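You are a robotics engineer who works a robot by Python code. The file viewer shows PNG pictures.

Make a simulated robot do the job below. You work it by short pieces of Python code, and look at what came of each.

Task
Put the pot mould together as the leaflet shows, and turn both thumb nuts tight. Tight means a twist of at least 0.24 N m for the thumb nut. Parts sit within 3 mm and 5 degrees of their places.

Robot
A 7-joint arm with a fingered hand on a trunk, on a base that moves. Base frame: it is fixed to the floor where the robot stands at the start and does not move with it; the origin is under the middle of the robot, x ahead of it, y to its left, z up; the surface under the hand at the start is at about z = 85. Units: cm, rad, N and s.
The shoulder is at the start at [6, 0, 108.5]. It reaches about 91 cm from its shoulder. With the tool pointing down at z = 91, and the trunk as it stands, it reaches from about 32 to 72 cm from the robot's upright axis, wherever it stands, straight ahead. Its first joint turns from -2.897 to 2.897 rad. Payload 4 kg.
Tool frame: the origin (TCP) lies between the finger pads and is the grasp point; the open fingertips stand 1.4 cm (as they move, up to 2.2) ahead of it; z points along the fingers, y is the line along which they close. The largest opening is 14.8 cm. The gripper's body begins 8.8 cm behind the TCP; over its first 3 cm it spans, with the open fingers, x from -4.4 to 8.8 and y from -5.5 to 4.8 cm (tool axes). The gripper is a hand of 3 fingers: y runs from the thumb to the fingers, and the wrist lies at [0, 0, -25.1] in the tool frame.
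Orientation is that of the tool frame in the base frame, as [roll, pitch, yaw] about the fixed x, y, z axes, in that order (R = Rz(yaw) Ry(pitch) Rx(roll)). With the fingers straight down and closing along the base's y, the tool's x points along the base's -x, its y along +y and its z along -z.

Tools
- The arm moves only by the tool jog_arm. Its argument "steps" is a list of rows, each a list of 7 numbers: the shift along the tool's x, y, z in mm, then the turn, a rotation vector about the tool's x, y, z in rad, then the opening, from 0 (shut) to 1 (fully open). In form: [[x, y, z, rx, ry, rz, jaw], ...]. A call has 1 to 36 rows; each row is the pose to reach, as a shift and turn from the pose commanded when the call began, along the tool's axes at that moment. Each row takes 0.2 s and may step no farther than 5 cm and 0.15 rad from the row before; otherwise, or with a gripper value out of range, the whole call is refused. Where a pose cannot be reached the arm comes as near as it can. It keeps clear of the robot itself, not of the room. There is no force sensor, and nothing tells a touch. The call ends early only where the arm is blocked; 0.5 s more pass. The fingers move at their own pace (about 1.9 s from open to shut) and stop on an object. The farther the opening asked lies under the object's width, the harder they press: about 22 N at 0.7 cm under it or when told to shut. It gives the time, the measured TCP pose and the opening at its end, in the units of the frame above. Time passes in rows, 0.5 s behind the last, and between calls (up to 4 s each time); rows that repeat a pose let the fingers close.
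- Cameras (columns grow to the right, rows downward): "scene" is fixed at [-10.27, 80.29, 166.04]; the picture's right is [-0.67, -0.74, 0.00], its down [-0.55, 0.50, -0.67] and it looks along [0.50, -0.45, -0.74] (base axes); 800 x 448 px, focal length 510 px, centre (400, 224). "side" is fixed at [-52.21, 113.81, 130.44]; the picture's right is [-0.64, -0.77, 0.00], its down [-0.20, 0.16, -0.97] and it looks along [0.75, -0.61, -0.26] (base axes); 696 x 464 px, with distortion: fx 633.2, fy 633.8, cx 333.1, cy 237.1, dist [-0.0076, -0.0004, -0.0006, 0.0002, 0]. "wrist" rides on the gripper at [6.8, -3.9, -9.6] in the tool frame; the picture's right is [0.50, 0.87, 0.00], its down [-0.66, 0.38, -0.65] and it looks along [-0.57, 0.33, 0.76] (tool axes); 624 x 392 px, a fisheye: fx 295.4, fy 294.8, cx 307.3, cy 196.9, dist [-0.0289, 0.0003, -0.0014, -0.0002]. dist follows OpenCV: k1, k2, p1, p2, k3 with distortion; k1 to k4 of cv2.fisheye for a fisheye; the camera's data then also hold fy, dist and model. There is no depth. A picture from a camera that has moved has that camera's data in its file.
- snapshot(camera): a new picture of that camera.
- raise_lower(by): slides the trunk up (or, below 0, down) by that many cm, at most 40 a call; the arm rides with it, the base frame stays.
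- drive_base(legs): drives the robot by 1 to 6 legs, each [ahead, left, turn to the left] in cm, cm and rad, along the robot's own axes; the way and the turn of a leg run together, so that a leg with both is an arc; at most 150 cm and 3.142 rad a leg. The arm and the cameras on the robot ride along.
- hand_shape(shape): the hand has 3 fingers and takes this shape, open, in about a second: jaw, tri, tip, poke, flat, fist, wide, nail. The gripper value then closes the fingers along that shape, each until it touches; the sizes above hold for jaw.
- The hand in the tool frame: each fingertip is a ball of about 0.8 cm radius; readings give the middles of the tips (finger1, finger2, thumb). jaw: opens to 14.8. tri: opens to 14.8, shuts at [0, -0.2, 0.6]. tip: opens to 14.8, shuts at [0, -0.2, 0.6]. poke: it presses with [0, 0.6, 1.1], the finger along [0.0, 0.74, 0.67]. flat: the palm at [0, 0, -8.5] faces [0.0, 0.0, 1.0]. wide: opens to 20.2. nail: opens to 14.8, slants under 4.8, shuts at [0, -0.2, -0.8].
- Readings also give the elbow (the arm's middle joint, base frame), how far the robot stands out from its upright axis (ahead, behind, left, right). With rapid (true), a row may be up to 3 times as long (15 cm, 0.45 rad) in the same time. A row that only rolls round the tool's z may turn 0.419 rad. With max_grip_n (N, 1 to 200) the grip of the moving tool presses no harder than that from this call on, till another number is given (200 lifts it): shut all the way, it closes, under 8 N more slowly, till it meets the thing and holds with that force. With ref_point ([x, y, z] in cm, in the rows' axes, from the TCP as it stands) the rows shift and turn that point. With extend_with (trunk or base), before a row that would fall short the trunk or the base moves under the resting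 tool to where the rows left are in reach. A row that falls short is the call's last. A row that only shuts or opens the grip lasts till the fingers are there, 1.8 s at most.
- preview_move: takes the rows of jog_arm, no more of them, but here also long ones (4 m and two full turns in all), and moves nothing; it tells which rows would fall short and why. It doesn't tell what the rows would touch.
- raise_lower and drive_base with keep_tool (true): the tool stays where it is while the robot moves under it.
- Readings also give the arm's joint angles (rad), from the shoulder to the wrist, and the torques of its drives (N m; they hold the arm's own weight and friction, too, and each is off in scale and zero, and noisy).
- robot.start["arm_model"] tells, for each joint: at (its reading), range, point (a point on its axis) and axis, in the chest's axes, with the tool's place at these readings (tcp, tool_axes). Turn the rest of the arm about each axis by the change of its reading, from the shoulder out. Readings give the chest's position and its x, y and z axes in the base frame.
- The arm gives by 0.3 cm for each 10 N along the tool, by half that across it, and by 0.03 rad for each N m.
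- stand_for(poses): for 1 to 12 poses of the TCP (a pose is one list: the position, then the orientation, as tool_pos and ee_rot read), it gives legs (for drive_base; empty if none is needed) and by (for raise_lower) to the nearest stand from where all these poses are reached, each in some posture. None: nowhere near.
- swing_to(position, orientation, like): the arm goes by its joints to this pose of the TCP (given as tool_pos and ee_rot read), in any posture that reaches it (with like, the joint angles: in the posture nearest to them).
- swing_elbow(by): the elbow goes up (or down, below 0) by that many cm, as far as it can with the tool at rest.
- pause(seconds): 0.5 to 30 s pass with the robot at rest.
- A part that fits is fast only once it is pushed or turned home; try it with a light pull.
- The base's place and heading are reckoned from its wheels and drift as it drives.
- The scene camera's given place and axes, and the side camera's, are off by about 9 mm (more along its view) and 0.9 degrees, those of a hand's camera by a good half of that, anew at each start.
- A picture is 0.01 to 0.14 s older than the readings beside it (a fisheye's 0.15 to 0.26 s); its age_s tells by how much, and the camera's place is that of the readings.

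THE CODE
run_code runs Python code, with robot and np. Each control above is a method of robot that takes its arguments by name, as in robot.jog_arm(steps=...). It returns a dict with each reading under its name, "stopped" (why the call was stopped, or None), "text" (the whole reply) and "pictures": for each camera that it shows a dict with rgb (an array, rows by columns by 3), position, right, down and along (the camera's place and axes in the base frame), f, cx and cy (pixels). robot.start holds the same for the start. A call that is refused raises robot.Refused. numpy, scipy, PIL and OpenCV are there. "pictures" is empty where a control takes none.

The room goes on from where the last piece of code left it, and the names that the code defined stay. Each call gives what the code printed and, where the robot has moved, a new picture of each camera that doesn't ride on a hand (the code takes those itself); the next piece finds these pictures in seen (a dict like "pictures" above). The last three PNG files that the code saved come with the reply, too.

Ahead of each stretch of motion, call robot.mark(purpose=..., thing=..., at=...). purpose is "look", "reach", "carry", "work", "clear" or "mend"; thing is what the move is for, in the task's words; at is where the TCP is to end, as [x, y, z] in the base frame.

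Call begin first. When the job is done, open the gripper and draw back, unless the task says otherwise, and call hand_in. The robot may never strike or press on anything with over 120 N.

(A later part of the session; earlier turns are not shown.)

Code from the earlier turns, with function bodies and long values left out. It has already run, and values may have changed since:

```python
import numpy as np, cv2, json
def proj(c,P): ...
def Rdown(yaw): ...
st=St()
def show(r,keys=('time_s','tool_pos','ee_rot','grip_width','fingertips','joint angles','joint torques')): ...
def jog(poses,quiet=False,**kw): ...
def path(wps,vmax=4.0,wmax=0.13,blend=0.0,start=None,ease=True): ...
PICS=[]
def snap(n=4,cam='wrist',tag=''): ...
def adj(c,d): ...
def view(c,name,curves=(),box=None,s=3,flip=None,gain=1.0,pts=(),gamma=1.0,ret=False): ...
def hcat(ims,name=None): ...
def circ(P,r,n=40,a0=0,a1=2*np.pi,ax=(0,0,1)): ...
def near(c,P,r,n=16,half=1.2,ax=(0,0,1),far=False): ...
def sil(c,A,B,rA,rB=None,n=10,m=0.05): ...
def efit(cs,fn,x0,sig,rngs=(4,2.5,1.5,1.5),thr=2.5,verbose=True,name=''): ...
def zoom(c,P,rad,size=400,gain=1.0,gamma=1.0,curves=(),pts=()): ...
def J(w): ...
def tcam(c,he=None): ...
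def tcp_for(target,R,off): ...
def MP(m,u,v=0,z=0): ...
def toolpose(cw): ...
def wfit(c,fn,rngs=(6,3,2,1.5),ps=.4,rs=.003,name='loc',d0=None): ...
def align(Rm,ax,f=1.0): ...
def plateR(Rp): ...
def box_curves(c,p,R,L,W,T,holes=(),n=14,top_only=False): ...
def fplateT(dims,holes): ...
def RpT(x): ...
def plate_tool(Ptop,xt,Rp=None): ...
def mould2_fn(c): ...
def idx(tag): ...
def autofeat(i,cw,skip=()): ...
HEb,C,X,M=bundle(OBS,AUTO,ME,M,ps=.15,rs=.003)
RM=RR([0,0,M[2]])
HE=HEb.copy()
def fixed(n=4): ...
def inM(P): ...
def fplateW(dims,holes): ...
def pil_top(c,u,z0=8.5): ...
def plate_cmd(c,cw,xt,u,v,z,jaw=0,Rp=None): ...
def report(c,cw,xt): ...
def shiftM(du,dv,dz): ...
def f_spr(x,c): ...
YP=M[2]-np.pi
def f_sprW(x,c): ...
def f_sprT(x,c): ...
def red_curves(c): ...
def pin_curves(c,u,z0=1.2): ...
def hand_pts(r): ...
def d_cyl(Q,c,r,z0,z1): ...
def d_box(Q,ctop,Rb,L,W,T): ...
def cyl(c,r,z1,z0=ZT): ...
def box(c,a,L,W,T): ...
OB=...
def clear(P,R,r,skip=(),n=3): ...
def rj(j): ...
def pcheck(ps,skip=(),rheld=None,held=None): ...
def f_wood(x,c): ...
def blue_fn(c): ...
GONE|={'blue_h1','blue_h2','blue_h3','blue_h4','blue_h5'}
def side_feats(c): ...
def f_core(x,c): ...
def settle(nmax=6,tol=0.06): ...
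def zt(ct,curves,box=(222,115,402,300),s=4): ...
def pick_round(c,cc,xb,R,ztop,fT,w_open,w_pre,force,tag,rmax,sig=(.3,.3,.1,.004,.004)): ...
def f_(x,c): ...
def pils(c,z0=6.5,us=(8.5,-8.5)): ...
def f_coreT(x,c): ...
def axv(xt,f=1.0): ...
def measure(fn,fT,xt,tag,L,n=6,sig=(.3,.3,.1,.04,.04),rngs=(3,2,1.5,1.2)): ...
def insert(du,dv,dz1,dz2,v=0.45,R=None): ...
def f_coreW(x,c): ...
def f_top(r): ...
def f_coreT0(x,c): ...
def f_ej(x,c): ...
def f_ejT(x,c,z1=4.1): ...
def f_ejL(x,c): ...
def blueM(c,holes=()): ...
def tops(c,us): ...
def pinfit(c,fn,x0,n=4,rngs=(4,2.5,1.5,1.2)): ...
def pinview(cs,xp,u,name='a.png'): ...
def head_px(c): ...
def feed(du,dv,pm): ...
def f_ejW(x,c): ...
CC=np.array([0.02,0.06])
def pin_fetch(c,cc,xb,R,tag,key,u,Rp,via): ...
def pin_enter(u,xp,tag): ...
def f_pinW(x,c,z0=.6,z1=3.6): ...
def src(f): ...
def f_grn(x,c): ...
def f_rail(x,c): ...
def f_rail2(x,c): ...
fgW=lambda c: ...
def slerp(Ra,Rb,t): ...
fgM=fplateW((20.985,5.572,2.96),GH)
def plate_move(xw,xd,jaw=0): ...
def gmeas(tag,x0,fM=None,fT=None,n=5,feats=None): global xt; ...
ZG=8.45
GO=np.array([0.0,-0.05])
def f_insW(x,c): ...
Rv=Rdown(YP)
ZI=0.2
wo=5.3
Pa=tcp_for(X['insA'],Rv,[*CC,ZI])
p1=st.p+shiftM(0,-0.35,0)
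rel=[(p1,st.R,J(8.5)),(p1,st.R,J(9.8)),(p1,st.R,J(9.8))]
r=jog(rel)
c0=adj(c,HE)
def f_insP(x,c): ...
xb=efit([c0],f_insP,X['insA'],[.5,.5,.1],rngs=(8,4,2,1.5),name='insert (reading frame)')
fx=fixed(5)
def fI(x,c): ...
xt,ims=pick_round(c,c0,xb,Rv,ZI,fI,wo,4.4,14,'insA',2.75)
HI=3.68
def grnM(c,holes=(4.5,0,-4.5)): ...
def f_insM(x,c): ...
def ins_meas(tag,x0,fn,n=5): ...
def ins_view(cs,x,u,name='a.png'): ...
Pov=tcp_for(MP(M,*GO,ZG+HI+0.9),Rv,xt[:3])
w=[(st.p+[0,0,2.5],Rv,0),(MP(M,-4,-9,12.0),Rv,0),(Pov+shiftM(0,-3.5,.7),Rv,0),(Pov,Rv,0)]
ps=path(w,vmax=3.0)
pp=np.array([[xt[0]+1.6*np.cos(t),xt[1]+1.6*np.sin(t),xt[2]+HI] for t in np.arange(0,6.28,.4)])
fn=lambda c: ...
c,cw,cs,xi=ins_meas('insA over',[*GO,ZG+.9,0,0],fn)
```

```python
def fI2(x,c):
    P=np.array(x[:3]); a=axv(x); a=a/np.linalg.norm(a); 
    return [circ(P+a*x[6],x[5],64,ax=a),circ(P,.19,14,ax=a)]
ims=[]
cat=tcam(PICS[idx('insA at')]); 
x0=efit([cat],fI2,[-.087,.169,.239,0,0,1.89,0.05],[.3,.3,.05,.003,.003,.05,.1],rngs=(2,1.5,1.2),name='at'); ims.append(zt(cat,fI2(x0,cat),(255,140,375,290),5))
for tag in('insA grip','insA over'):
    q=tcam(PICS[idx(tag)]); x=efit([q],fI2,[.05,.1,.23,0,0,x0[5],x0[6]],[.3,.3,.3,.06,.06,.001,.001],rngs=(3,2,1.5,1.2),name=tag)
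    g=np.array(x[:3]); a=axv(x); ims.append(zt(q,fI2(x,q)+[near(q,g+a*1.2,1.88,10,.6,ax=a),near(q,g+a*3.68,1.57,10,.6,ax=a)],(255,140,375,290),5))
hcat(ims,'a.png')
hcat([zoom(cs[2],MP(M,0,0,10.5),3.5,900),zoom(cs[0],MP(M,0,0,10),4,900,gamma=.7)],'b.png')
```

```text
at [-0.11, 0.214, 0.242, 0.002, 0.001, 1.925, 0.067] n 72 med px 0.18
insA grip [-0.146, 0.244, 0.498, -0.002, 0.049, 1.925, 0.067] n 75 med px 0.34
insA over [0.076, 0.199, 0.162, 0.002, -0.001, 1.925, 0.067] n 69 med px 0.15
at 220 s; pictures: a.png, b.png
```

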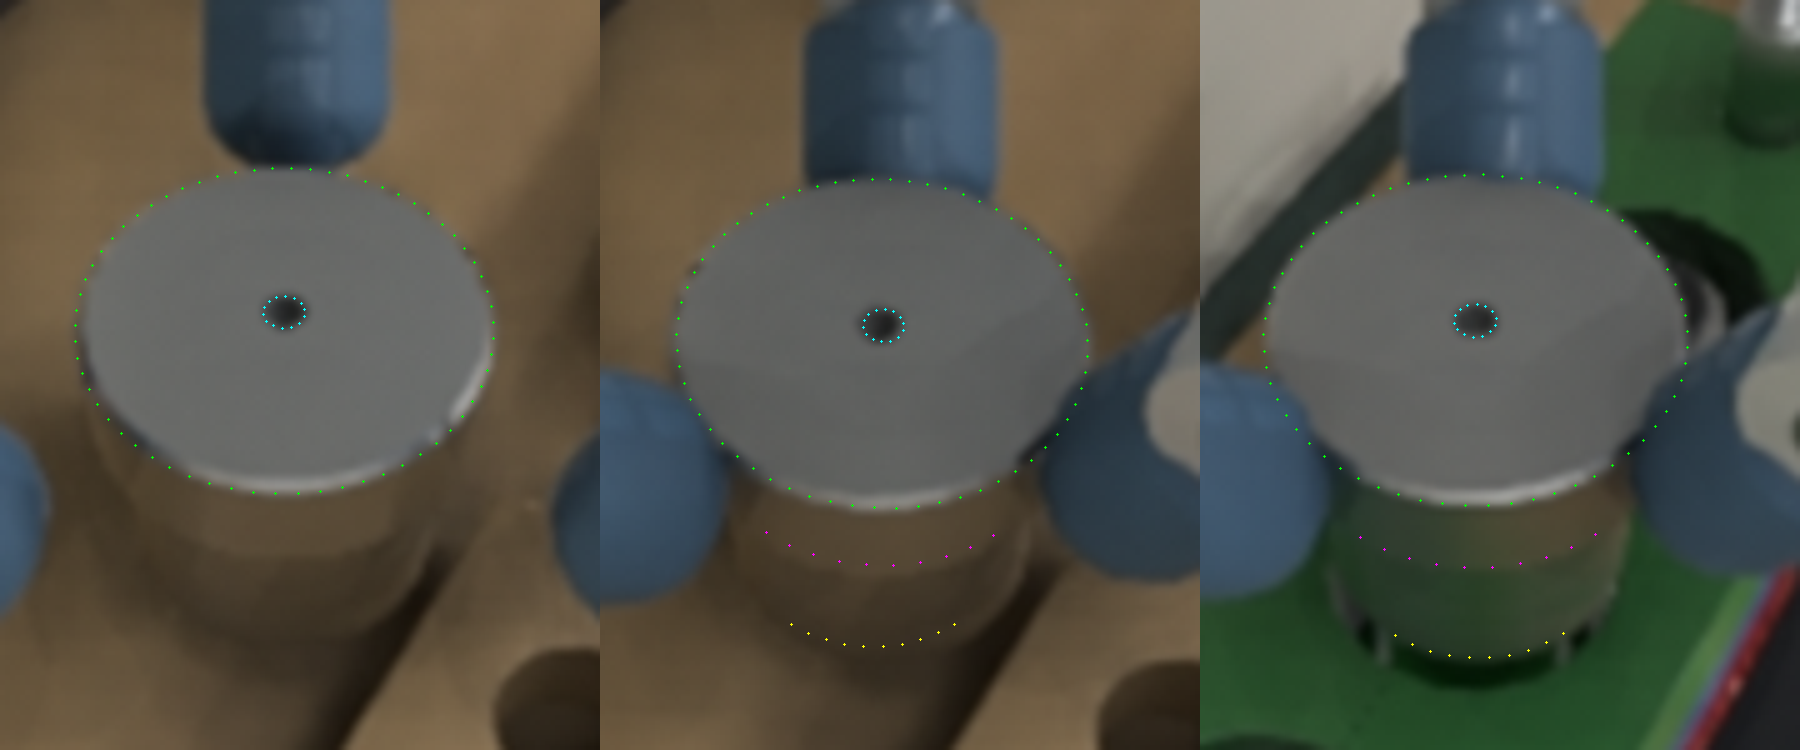

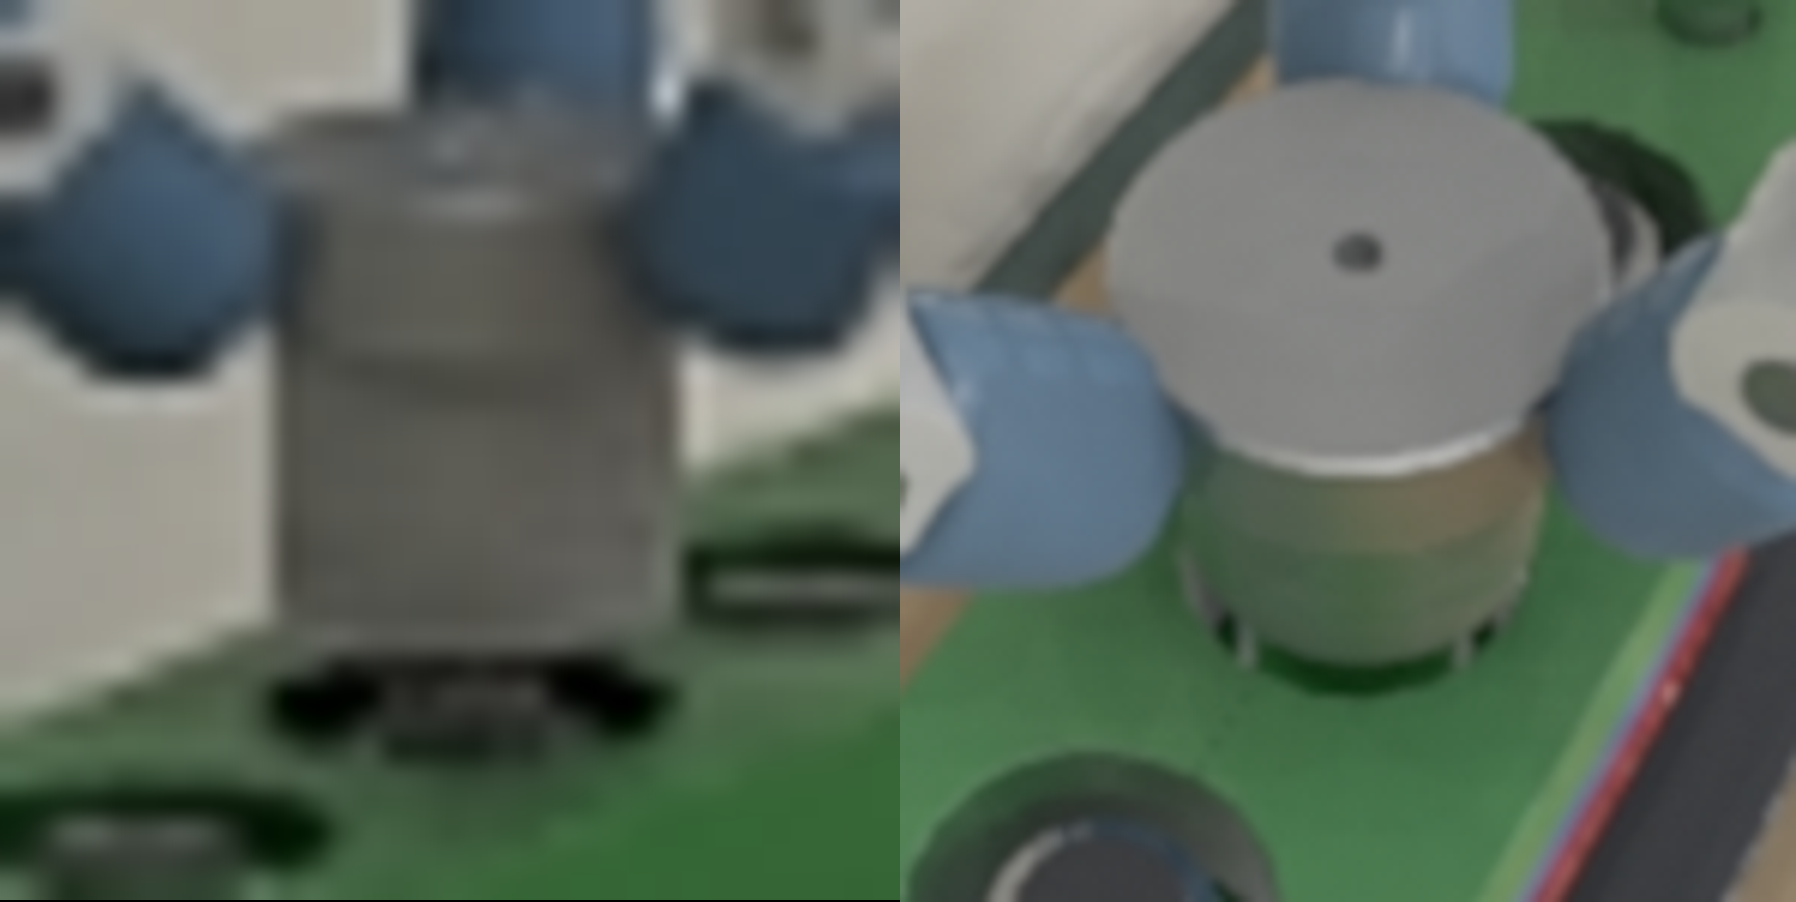

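```python
def fI(x,c):
    P=np.array(x[:3]); a=axv(x); a=a/np.linalg.norm(a)
    return [circ(P+a*.067,1.925,56,ax=a),circ(P,.19,14,ax=a),near(c,P+a*3.68,1.57,12,.6,ax=a)]
def f_insM(x,c):
    up=RM@np.array([x[3],-x[4],1.]); up/=np.linalg.norm(up); B=MP(M,*x[:3]); T=B+up*HI
    if c['cam']=='wrist': return [circ(T-up*.067,1.925,56,ax=up),circ(T,.19,14,ax=up),near(c,B,1.57,12,.7,ax=up)]
    out=[circ(T-up*.067,1.9,28,ax=up),near(c,B,1.57,12,.9,ax=up)]
    if c['cam']=='side': out+=sil(c,B+up*.2,B+up*1.9,1.585,n=8)
    else: out+=[circ(T,.2,8,ax=up)]
    return out
xi=efit(cs,f_insM,[0.05,-0.15,9.28,0,0],[.4,.4,.4,.03,.03],rngs=(2,1.5,1.2),name='all')
pm,Rm=toolpose(cw); print('wrist only', inM(pm+Rm@(np.array([0.076,0.199,0.162])+[0,0,HI])))
```

```text
all [0.117, -0.231, 9.312, -0.007, 0.014] n 168 med px 0.20
wrist only [ 0.07 -0.17  9.28]
at 220 s; pictures: none, as the robot has not moved
```

```python
GO=np.array([0.0,-0.06])
d=GO-np.array([0.095,-0.2])
jog(path([(st.p+shiftM(d[0],d[1],-0.55),st.R,0)],vmax=0.3),quiet=True)
def ins_meas(tag,x0,fn,n=5):
    global xt
    c=snap(n,tag=tag); cw=wfit(c,fn); fx=fixed(n); cs=[cw]+fx
    x=efit(cs,f_insM,x0,[.4,.4,.4,.03,.03],rngs=(3,2,1.5,1.2),name='insert bottom u,v,z,lean')
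    xt=efit([tcam(c)],fI,xt,[.3,.3,.15,.03,.03],rngs=(3,2,1.5,1.2),name='in tool')
    pm,Rm=toolpose(cw); b=inM(pm+Rm@(xt[:3]+HI*axv(xt))); print('wrist only',b)
    return c,cw,cs,x,b
xt=np.array([0.076,0.199,0.162,0,0])
c,cw,cs,xi,b=ins_meas('insA low',[*GO,ZG+.3,0,0],fn)
ins_view(cs,xi,0)
```

```text
loc shift [ 0.02 -0.07  0.12] rot [ 3.58 -2.13  0.52] n 186 med px 0.30 tcp(map) [ 52.39  38.72 100.05]
insert bottom u,v,z,lean [-0.118, -0.033, 8.862, -0.006, 0.011] n 170 med px 0.21
in tool [0.1, 0.18, 0.126, 0.009, -0.004] n 70 med px 0.15
wrist only [-0.09 -0.02  8.89]
at 221 s; pictures: scene, side, a.png
```

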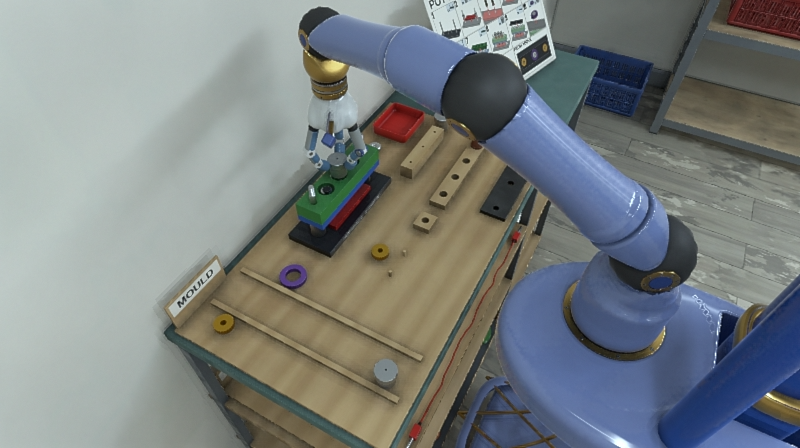

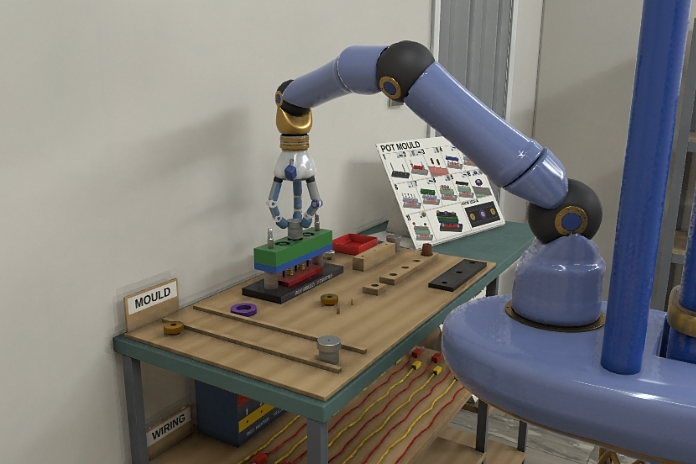

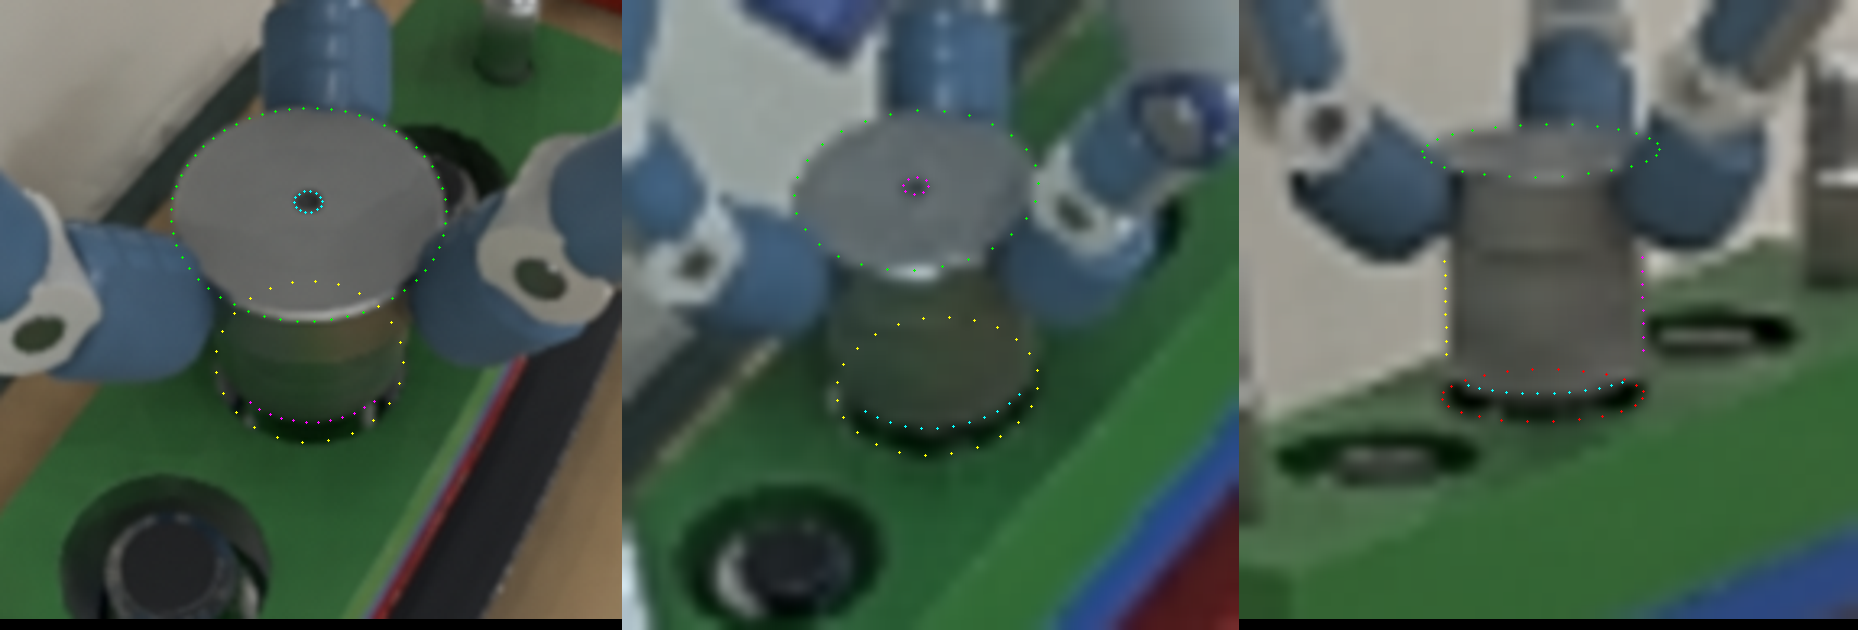

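```python
insert(0.08,-0.02,0.15,1.25,v=0.3)
c,cw,cs,xi,b=ins_meas('insA in',[*GO,ZG-.8,0,0],fn)
ins_view(cs,xi,0)
```

```text
{'time_s': 222.0, 'tool_pos': [52.37, 38.97, 98.51], 'ee_rot': [-3.139, 0.001, 1.897], 'grip_width': 3.48, 'fingertips': [[2.21, 1.26, 0.48], [-2.06, 1.06, 0.58], [-0.01, -2.17, 0.54]], 'joint angles': [-0.394, 0.81, -0.834, 1.297, 0.592, 1.288, -0.421], 'joint torques': [-0.12, -16.65, -4.65, -5.47, 0.07, 0.03, 0.06]} 
loc shift [ 0.01  0.   -0.  ] rot [0.51 0.06 0.31] n 194 med px 0.34 tcp(map) [52.38 38.88 98.71]
insert bottom u,v,z,lean [-0.035, 0.049, 7.498, -0.0, 0.001] n 146 med px 0.26
in tool [0.043, 0.19, 0.16, -0.001, -0.003] n 59 med px 0.16
wrist only [-0.03  0.03  7.51]
at 222 s; pictures: scene, side, a.png
```

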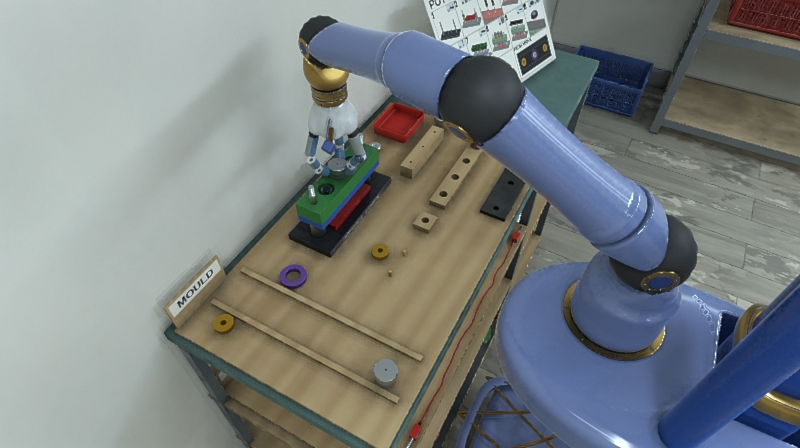

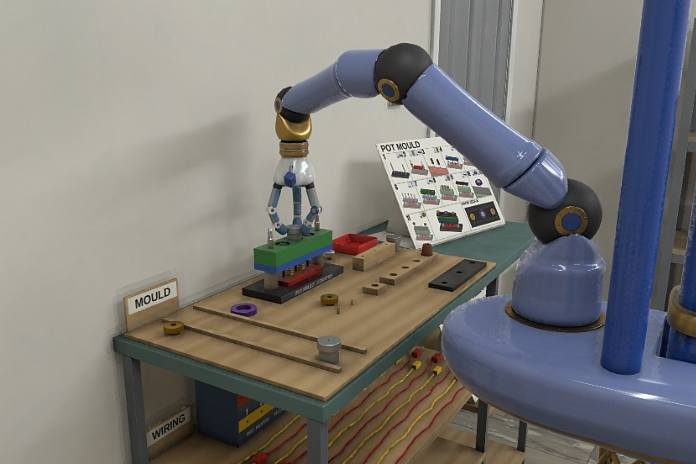

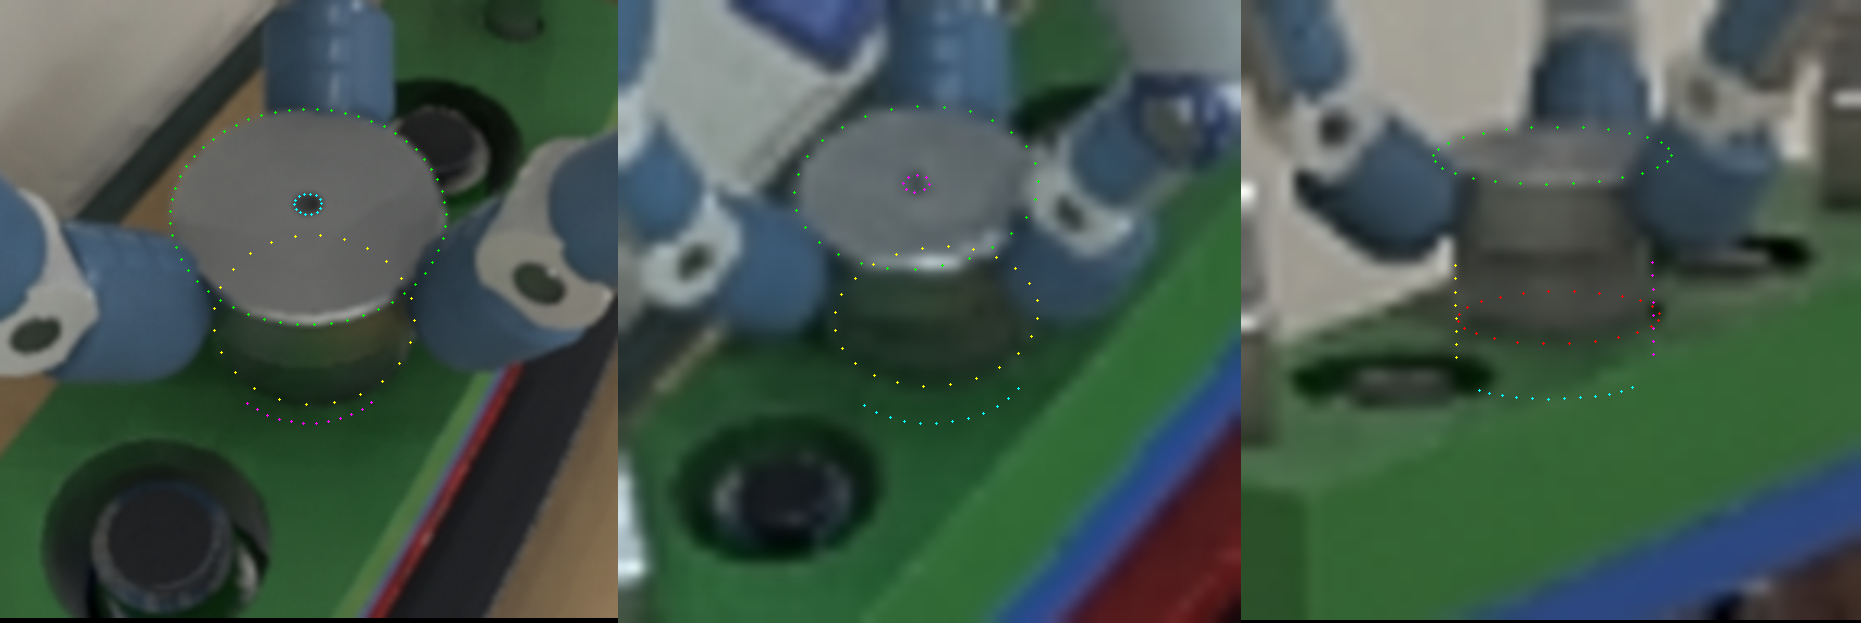

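```python
dz=toolpose(cw)[0][2]-M[3]-10.17
insert(0.01,-0.05,0.3,dz,v=0.45)
robot.mark(purpose='clear',thing='cavity insert',at=(st.p+[0,0,2.5]).tolist())
jog([(st.p,st.R,J(5.0)),(st.p,st.R,J(5.0))],quiet=True)
c=snap(4,tag='insA rel'); cw=wfit(c,fn); fx=fixed(4); cs=[cw]+fx
def f_instop(x,c):
    up=RM@np.array([x[3],-x[4],1.]); up/=np.linalg.norm(up); T=MP(M,*x[:3])
    return [circ(T-up*.067,1.925 if c['cam']=='wrist' else 1.9,48,ax=up)]+([circ(T,.19,12,ax=up)] if c['cam']!='side' else [])
x=efit(cs,f_instop,[*GO,9.65,0,0],[.2,.2,.3,.03,.03],rngs=(4,2.5,1.5,1.2),name='insert top')
hcat([zoom(q,MP(M,0,0,9.3),5,620,curves=f_instop(x,q)) for q in cs],'a.png')
OB['iM']=cyl(MP(M,*GO,0)[:2],1.925,M[3]+9.65)
for dy in(0,.05,.09,.13):
    for zt_ in(10.6,10.9,11.2):
        R=Rdown(YP+dy); P=tcp_for(MP(M,4.5,-.05,zt_),R,[.05,.17,.17]); print(dy,zt_,clear(P,R,2.5,n=2,skip=('cL',)),clear(P,R,rj(J(4.8)),n=2,skip=('cL',)))
```

```text
{'time_s': 223.1, 'tool_pos': [52.21, 38.76, 97.55], 'ee_rot': [-3.139, 0.001, 1.897], 'grip_width': 3.47, 'fingertips': [[2.21, 1.26, 0.48], [-2.06, 1.06, 0.58], [-0.01, -2.17, 0.54]], 'joint angles': [-0.405, 0.831, -0.853, 1.316, 0.621, 1.271, -0.44], 'joint torques': [-0.31, -15.99, -4.65, -5.82, 0.02, 0.06, 0.09]} 
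loc shift [0.06 0.04 0.16] rot [ 0.33  0.59 -1.44] n 212 med px 0.34 tcp(map) [52.38 38.9  97.58]
insert top [-0.01, 0.044, 9.653, -0.002, 0.002] n 166 med px 0.20
0 10.6 [(-0.02, 'iM'), (0.28, 'pilL')] [(-0.21, 'iM'), (0.34, 'pilL')]
0 10.9 [(0.21, 'iM'), (0.28, 'pilL')] [(0.07, 'iM'), (0.34, 'pilL')]
0 11.2 [(0.28, 'pilL'), (0.47, 'iM')] [(0.34, 'pilL'), (0.35, 'iM')]
0.05 10.6 [(0.06, 'iM'), (0.09, 'pilL')] [(-0.13, 'iM'), (0.15, 'pilL')]
0.05 10.9 [(0.09, 'pilL'), (0.27, 'iM')] [(0.12, 'iM'), (0.15, 'pilL')]
0.05 11.2 [(0.09, 'pilL'), (0.52, 'iM')] [(0.15, 'pilL'), (0.4, 'iM')]
0.09 10.6 [(-0.06, 'pilL'), (0.12, 'iM')] [(-0.05, 'iM'), (-0.0, 'pilL')]
0.09 10.9 [(-0.06, 'pilL'), (0.32, 'iM')] [(-0.0, 'pilL'), (0.18, 'iM')]
0.09 11.2 [(-0.06, 'pilL'), (0.56, 'iM')] [(-0.0, 'pilL'), (0.45, 'iM')]
0.13 10.6 [(-0.21, 'pilL'), (0.19, 'iM')] [(-0.15, 'pilL'), (0.04, 'iM')]
0.13 10.9 [(-0.21, 'pilL'), (0.38, 'iM')] [(-0.15, 'pilL'), (0.25, 'iM')]
0.13 11.2 [(-0.21, 'pilL'), (0.61, 'iM')] [(-0.15, 'pilL'), (0.5, 'iM')]
at 224 s; pictures: scene, side, a.png
```

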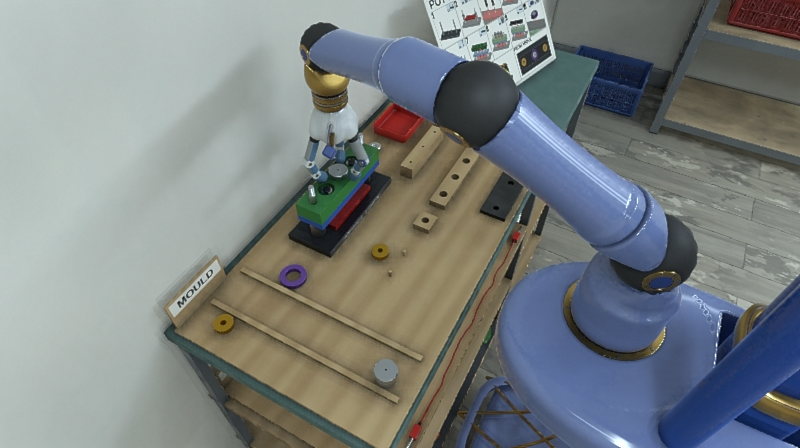

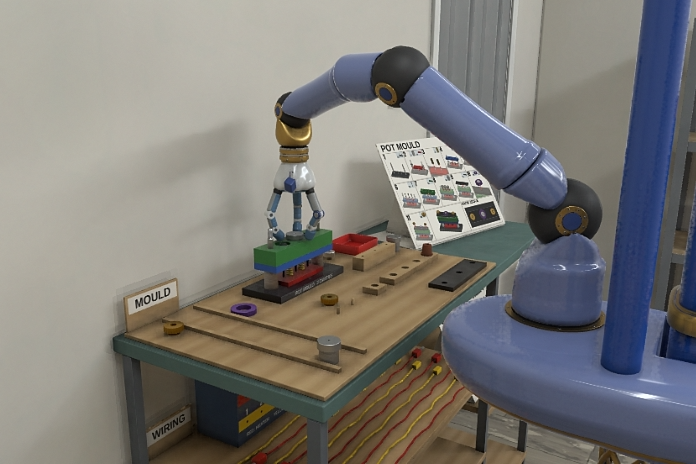

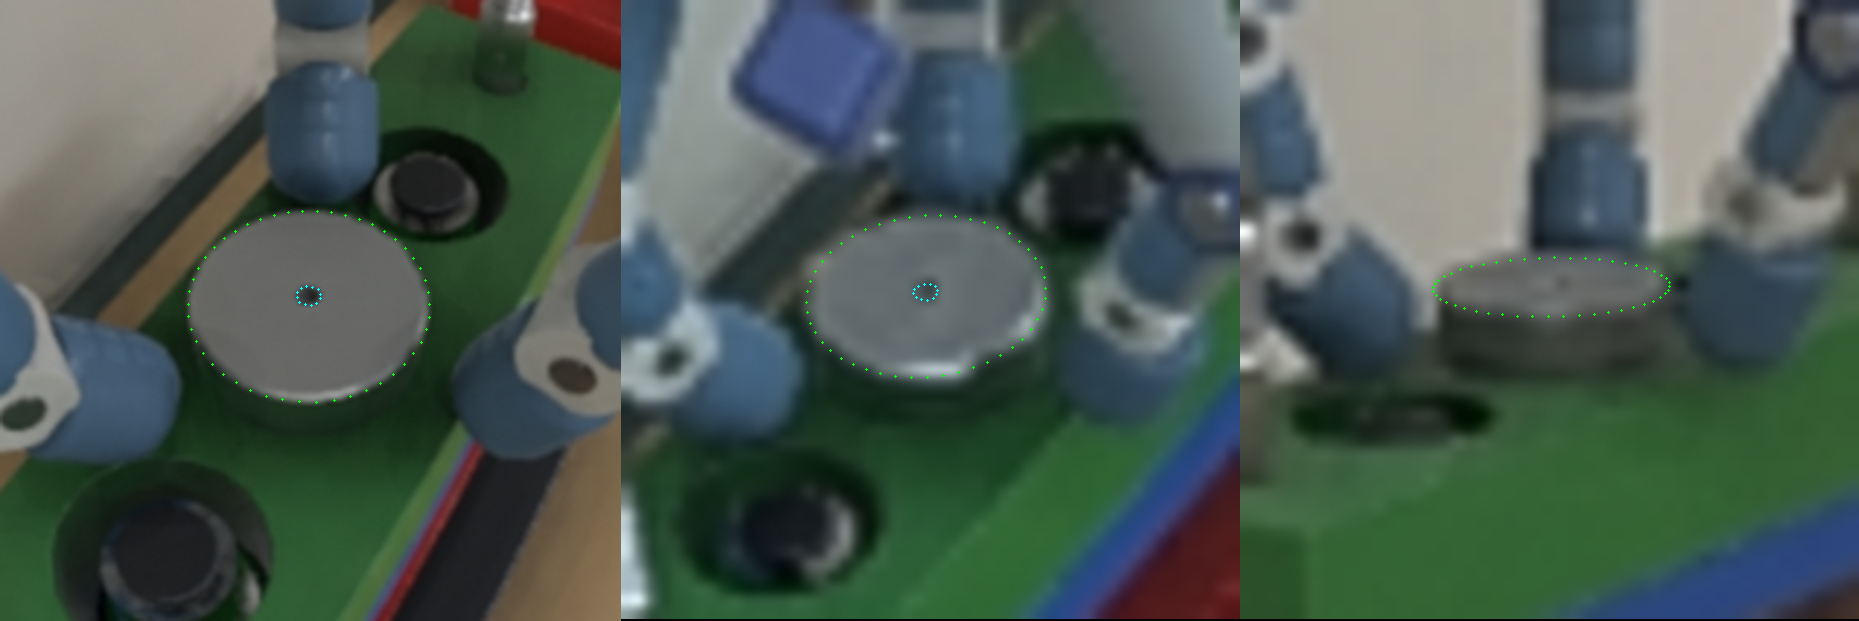

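```python
ZI=0.28; GO=np.array([0.0,-0.03])
Pb=tcp_for(X['insB'],Rv,[*CC,ZI]); print(clear(Pb,Rv,rj(J(wo)),skip=('insB',),n=3))
w=[(st.p+[0,0,2.2],Rv,J(wo)),(MP(M,1.5,-6,13.5),Rv,J(wo)),(Pb+shiftM(-4,3,7),Rv,J(wo)),(Pb+[0,0,3.6],Rv,J(wo))]
ps=path(w); pcheck(ps)
robot.mark(purpose='reach',thing='cavity insert',at=Pb.tolist())
jog(ps)
c=snap(5,tag='insB pre'); c0=adj(c,HE)
def f_insP(x,c):
    P=np.array(x[:3]); return [circ(P-[0,0,.067],1.925,48),circ(P,.19,10)]
xb=efit([c0],f_insP,X['insB'],[.5,.5,.1],rngs=(8,4,2,1.5),name='insert (reading frame)')
hcat([view(c0,None,[proj(c0,q) for q in f_insP(xb,c0)],(0,0,624,392),2.2,ret=True)],'a.png')
```

```text
[(1.79, 'rail2'), (2.58, 'board'), (2.61, 'rail1')]
clearance [(0.68, 'iM'), (1.08, 'grnM'), (1.72, 'cR'), (1.77, 'cL'), (2.3, 'cM')]
{'time_s': 227.3, 'tool_pos': [18.08, 57.32, 93.23], 'ee_rot': [-3.139, 0.002, 1.897], 'grip_width': 5.2, 'fingertips': [[3.01, 1.68, 0.58], [-2.87, 1.65, 0.61], [0.0, -3.45, 0.62]], 'joint angles': [-1.494, 0.449, -0.935, 2.098, 0.492, 0.833, 0.284], 'joint torques': [0.31, -9.31, -2.48, -4.41, 0.12, -0.02, 0.03]} 
insert (reading frame) [18.194, 57.227, 89.433] n 58 med px 0.28
at 227 s; pictures: scene, side, a.png
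```

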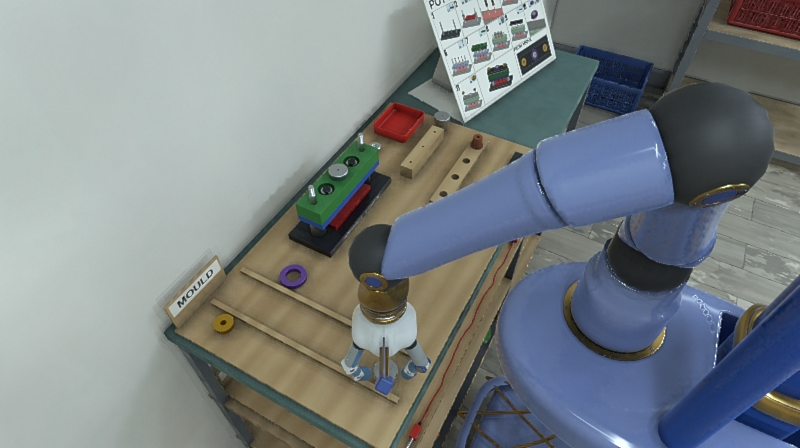

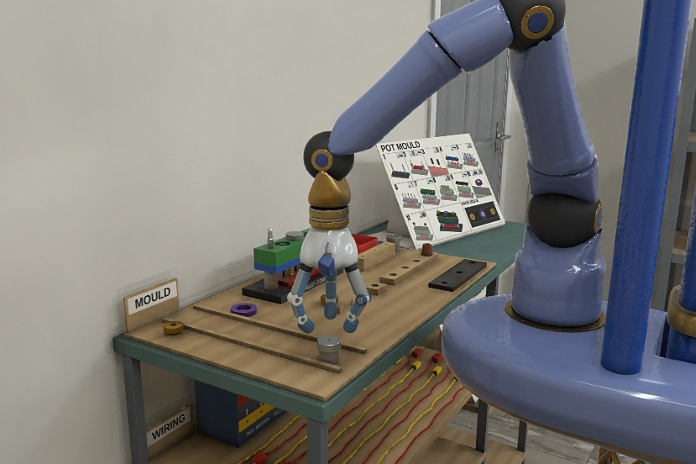

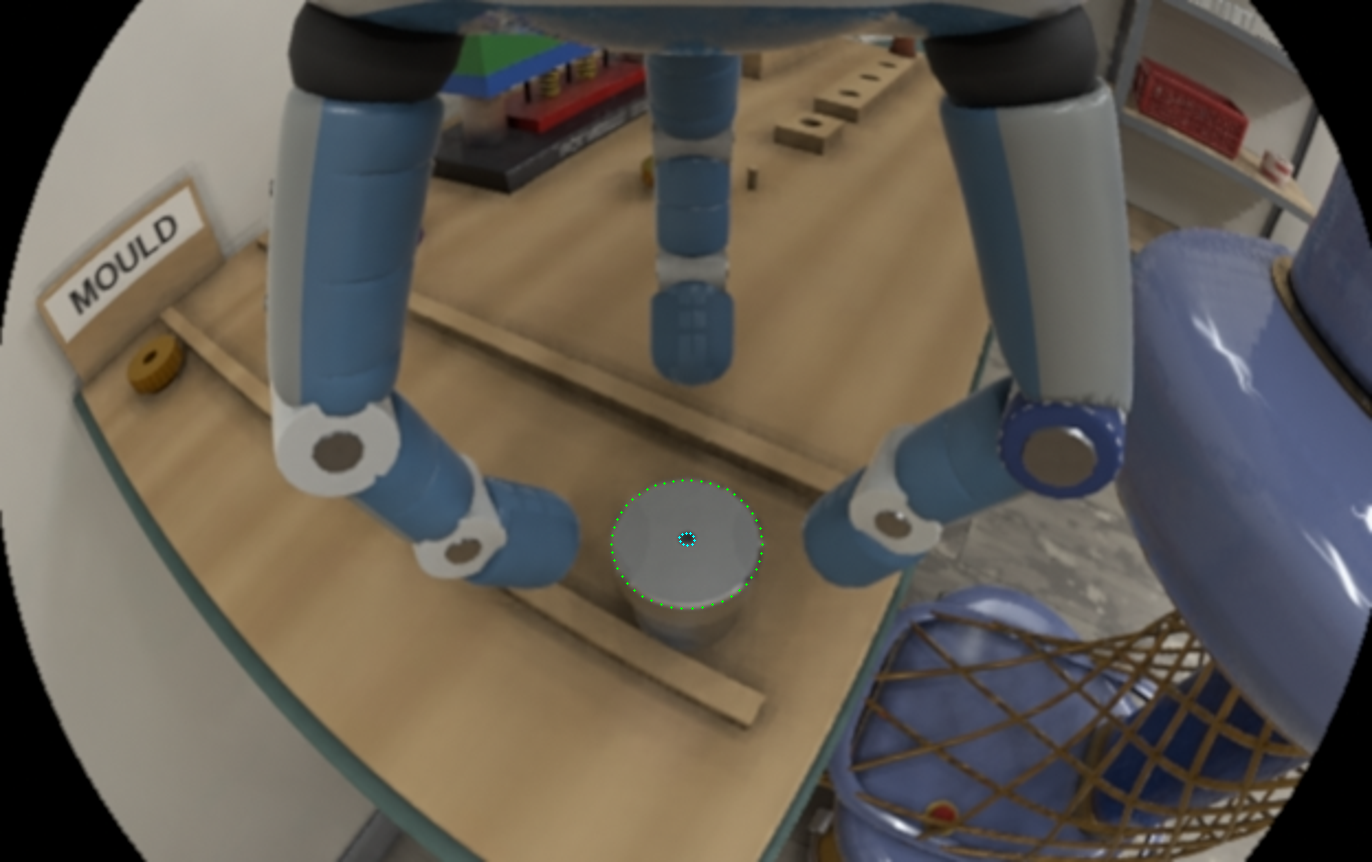

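```python
xt,ims=pick_round(c,c0,xb,Rv,ZI,fI,wo,4.4,14,'insB',2.75)
hcat(ims,'a.png'); show(st.last)
```

```text
in tool [-0.251, 0.276, 0.474, -0.002, 0.0] n 74 med px 0.20
{'time_s': 230.1, 'tool_pos': [18.39, 56.97, 89.78], 'ee_rot': [-3.139, 0.001, 1.897], 'grip_width': 3.22, 'fingertips': [[2.14, 1.23, 0.63], [-1.89, 1.22, 0.45], [-0.01, -2.42, 0.62]], 'joint angles': [-1.403, 0.518, -0.843, 2.129, 0.583, 0.742, 0.199], 'joint torques': [0.2, -10.19, -3.17, -4.45, 0.04, -0.03, 0.03]} 
in tool [-0.044, 0.133, 0.42, -0.03, 0.027] n 70 med px 0.26
{'time_s': 230.1, 'tool_pos': [18.39, 56.97, 89.78], 'ee_rot': [-3.139, 0.001, 1.897], 'grip_width': 3.22, 'fingertips': [[2.14, 1.23, 0.63], [-1.89, 1.22, 0.45], [-0.01, -2.42, 0.62]], 'joint angles': [-1.403, 0.518, -0.843, 2.129, 0.583, 0.742, 0.199], 'joint torques': [0.2, -10.19, -3.17, -4.45, 0.04, -0.03, 0.03]}
at 230 s; pictures: scene, side, a.png
```

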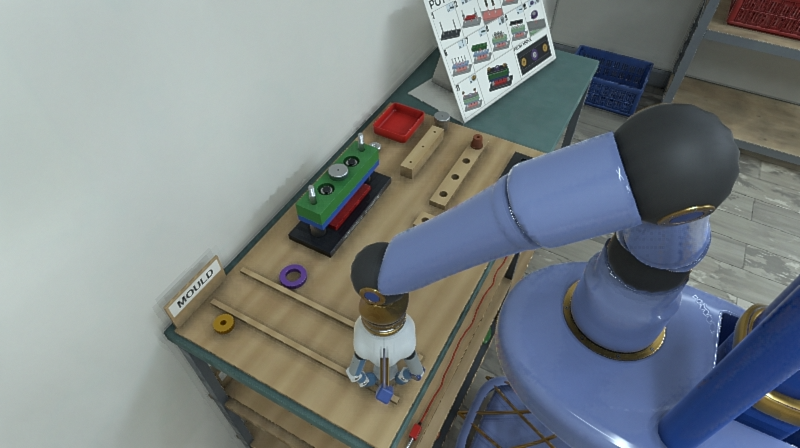

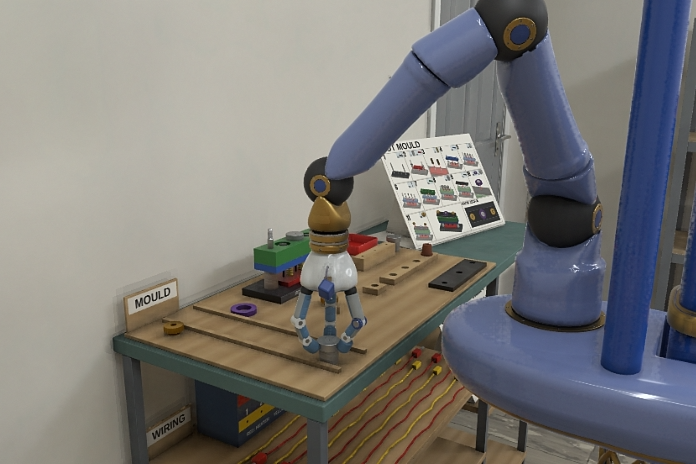

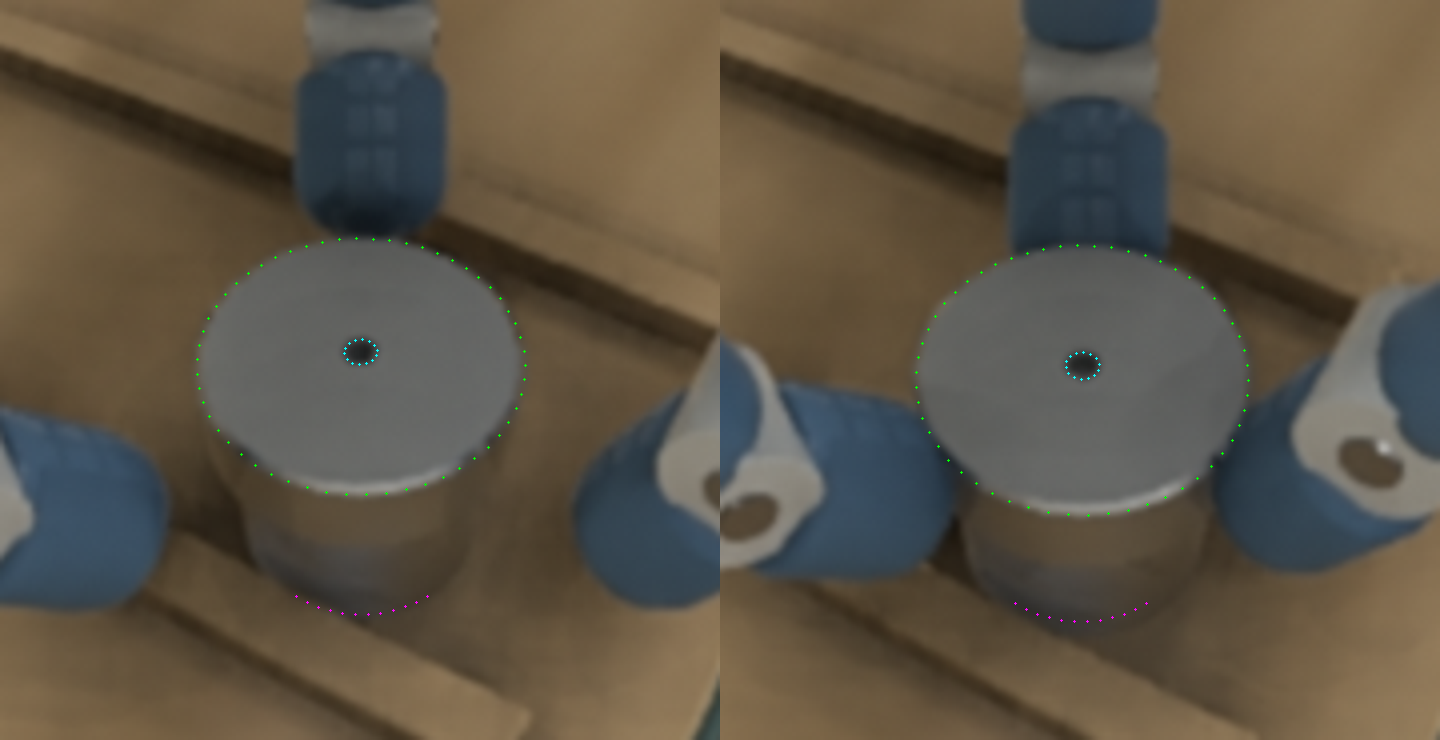

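```python
OB.pop('insB',None); GONE.add('insB')
robot.mark(purpose='carry',thing='cavity insert',at=MP(M,4.5,0,11.1).tolist())
jog(path([(st.p+[0,0,2.0],Rv,0)],vmax=0.8))
c=snap(4,tag='insB lift'); ct=tcam(c); x1=efit([ct],fI,xt,[.3,.3,.15,.04,.04],rngs=(5,3,2,1.5),name='in tool')
hcat([zt(ct,fI(x1,ct))],'b.png')
assert abs(x1[2]-xt[2])<0.2 and np.abs(x1[3:]).max()<0.08
xt=x1
HB=np.array([4.5+GO[0],GO[1]])
Rp=align(Rv,axv(xt),0.7)
Pov=tcp_for(MP(M,*HB,ZG+0.9),Rp,xt[:3]+HI*axv(xt))
w=[(st.p+shiftM(-2,1.5,3),Rv,0),(MP(M,7,-9,14.5),Rp,0),(Pov+shiftM(0,-3.5,1.6),Rp,0),(Pov+shiftM(0,-1,1.0),Rp,0),(Pov,Rp,0)]
ps=path(w,vmax=3.0)
pp=np.array([[xt[0]+1.6*np.cos(t),xt[1]+1.6*np.sin(t),xt[2]+HI] for t in np.arange(0,6.28,.4)]+[[xt[0]+1.93*np.cos(t),xt[1]+1.93*np.sin(t),xt[2]+1.2] for t in np.arange(0,6.28,.4)])
print(pcheck(ps,rheld=2.5,held=(pp,0),skip=('board',)))
```

```text
{'time_s': 231.4, 'tool_pos': [18.39, 56.9, 91.63], 'ee_rot': [-3.139, 0.001, 1.897], 'grip_width': 3.22, 'fingertips': [[2.14, 1.23, 0.63], [-1.86, 1.07, 0.51], [0.06, -2.26, 0.6]], 'joint angles': [-1.459, 0.483, -0.909, 2.119, 0.546, 0.792, 0.229], 'joint torques': [-0.46, -10.22, -3.47, -4.64, 0.03, 0.03, 0.06]} 
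in tool [-0.136, 0.208, 0.534, -0.046, 0.043] n 70 med px 0.23
clearance [(0.53, 'pilL'), (0.84, 'grnM'), (1.16, 'iM'), (1.26, 'cL'), (1.41, 'rail2')]
0.53
at 231 s; pictures: scene, side, b.png
```

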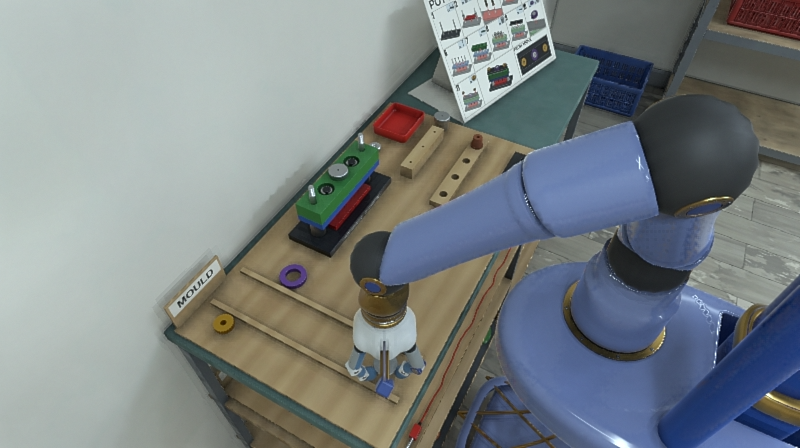

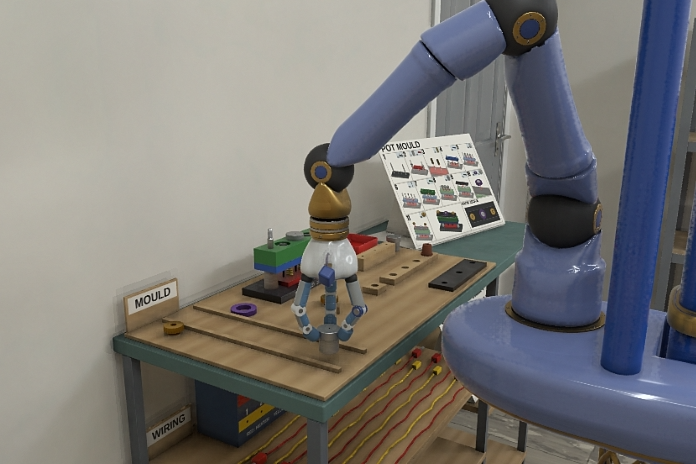

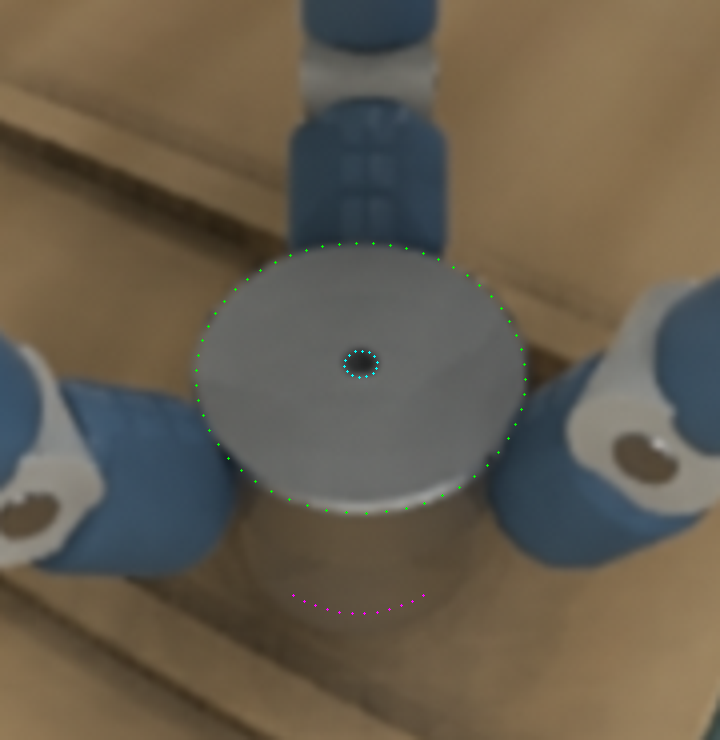

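```python
fx=fixed(5); B0=inM(X['insB'])+[0,0,2.0-HI]
x=efit(fx,f_insM,[*B0,0,0],[.4,.4,.4,.03,.03],rngs=(3,2,1.5,1.2),name='fixed'); print(x[:3]-B0)
hcat([zoom(q,MP(M,x[0],x[1],x[2]+2.5),4.5,800,curves=f_insM(x,q)) for q in fx],'a.png')
print(efit([ct],lambda x,c:fI(x,c)[:2],xt,[.3,.3,.15,.04,.04],rngs=(3,2,1.5),name='top only'))
```

```text
fixed [28.285, -26.537, 0.622, 0.012, 0.017] n 95 med px 0.29
[-0.03 -0.01  0.08]
top only [-0.147, 0.214, 0.55, -0.05, 0.043] n 70 med px 0.29
[-0.15  0.21  0.55 -0.05  0.04]
at 231 s; pictures: a.png
```

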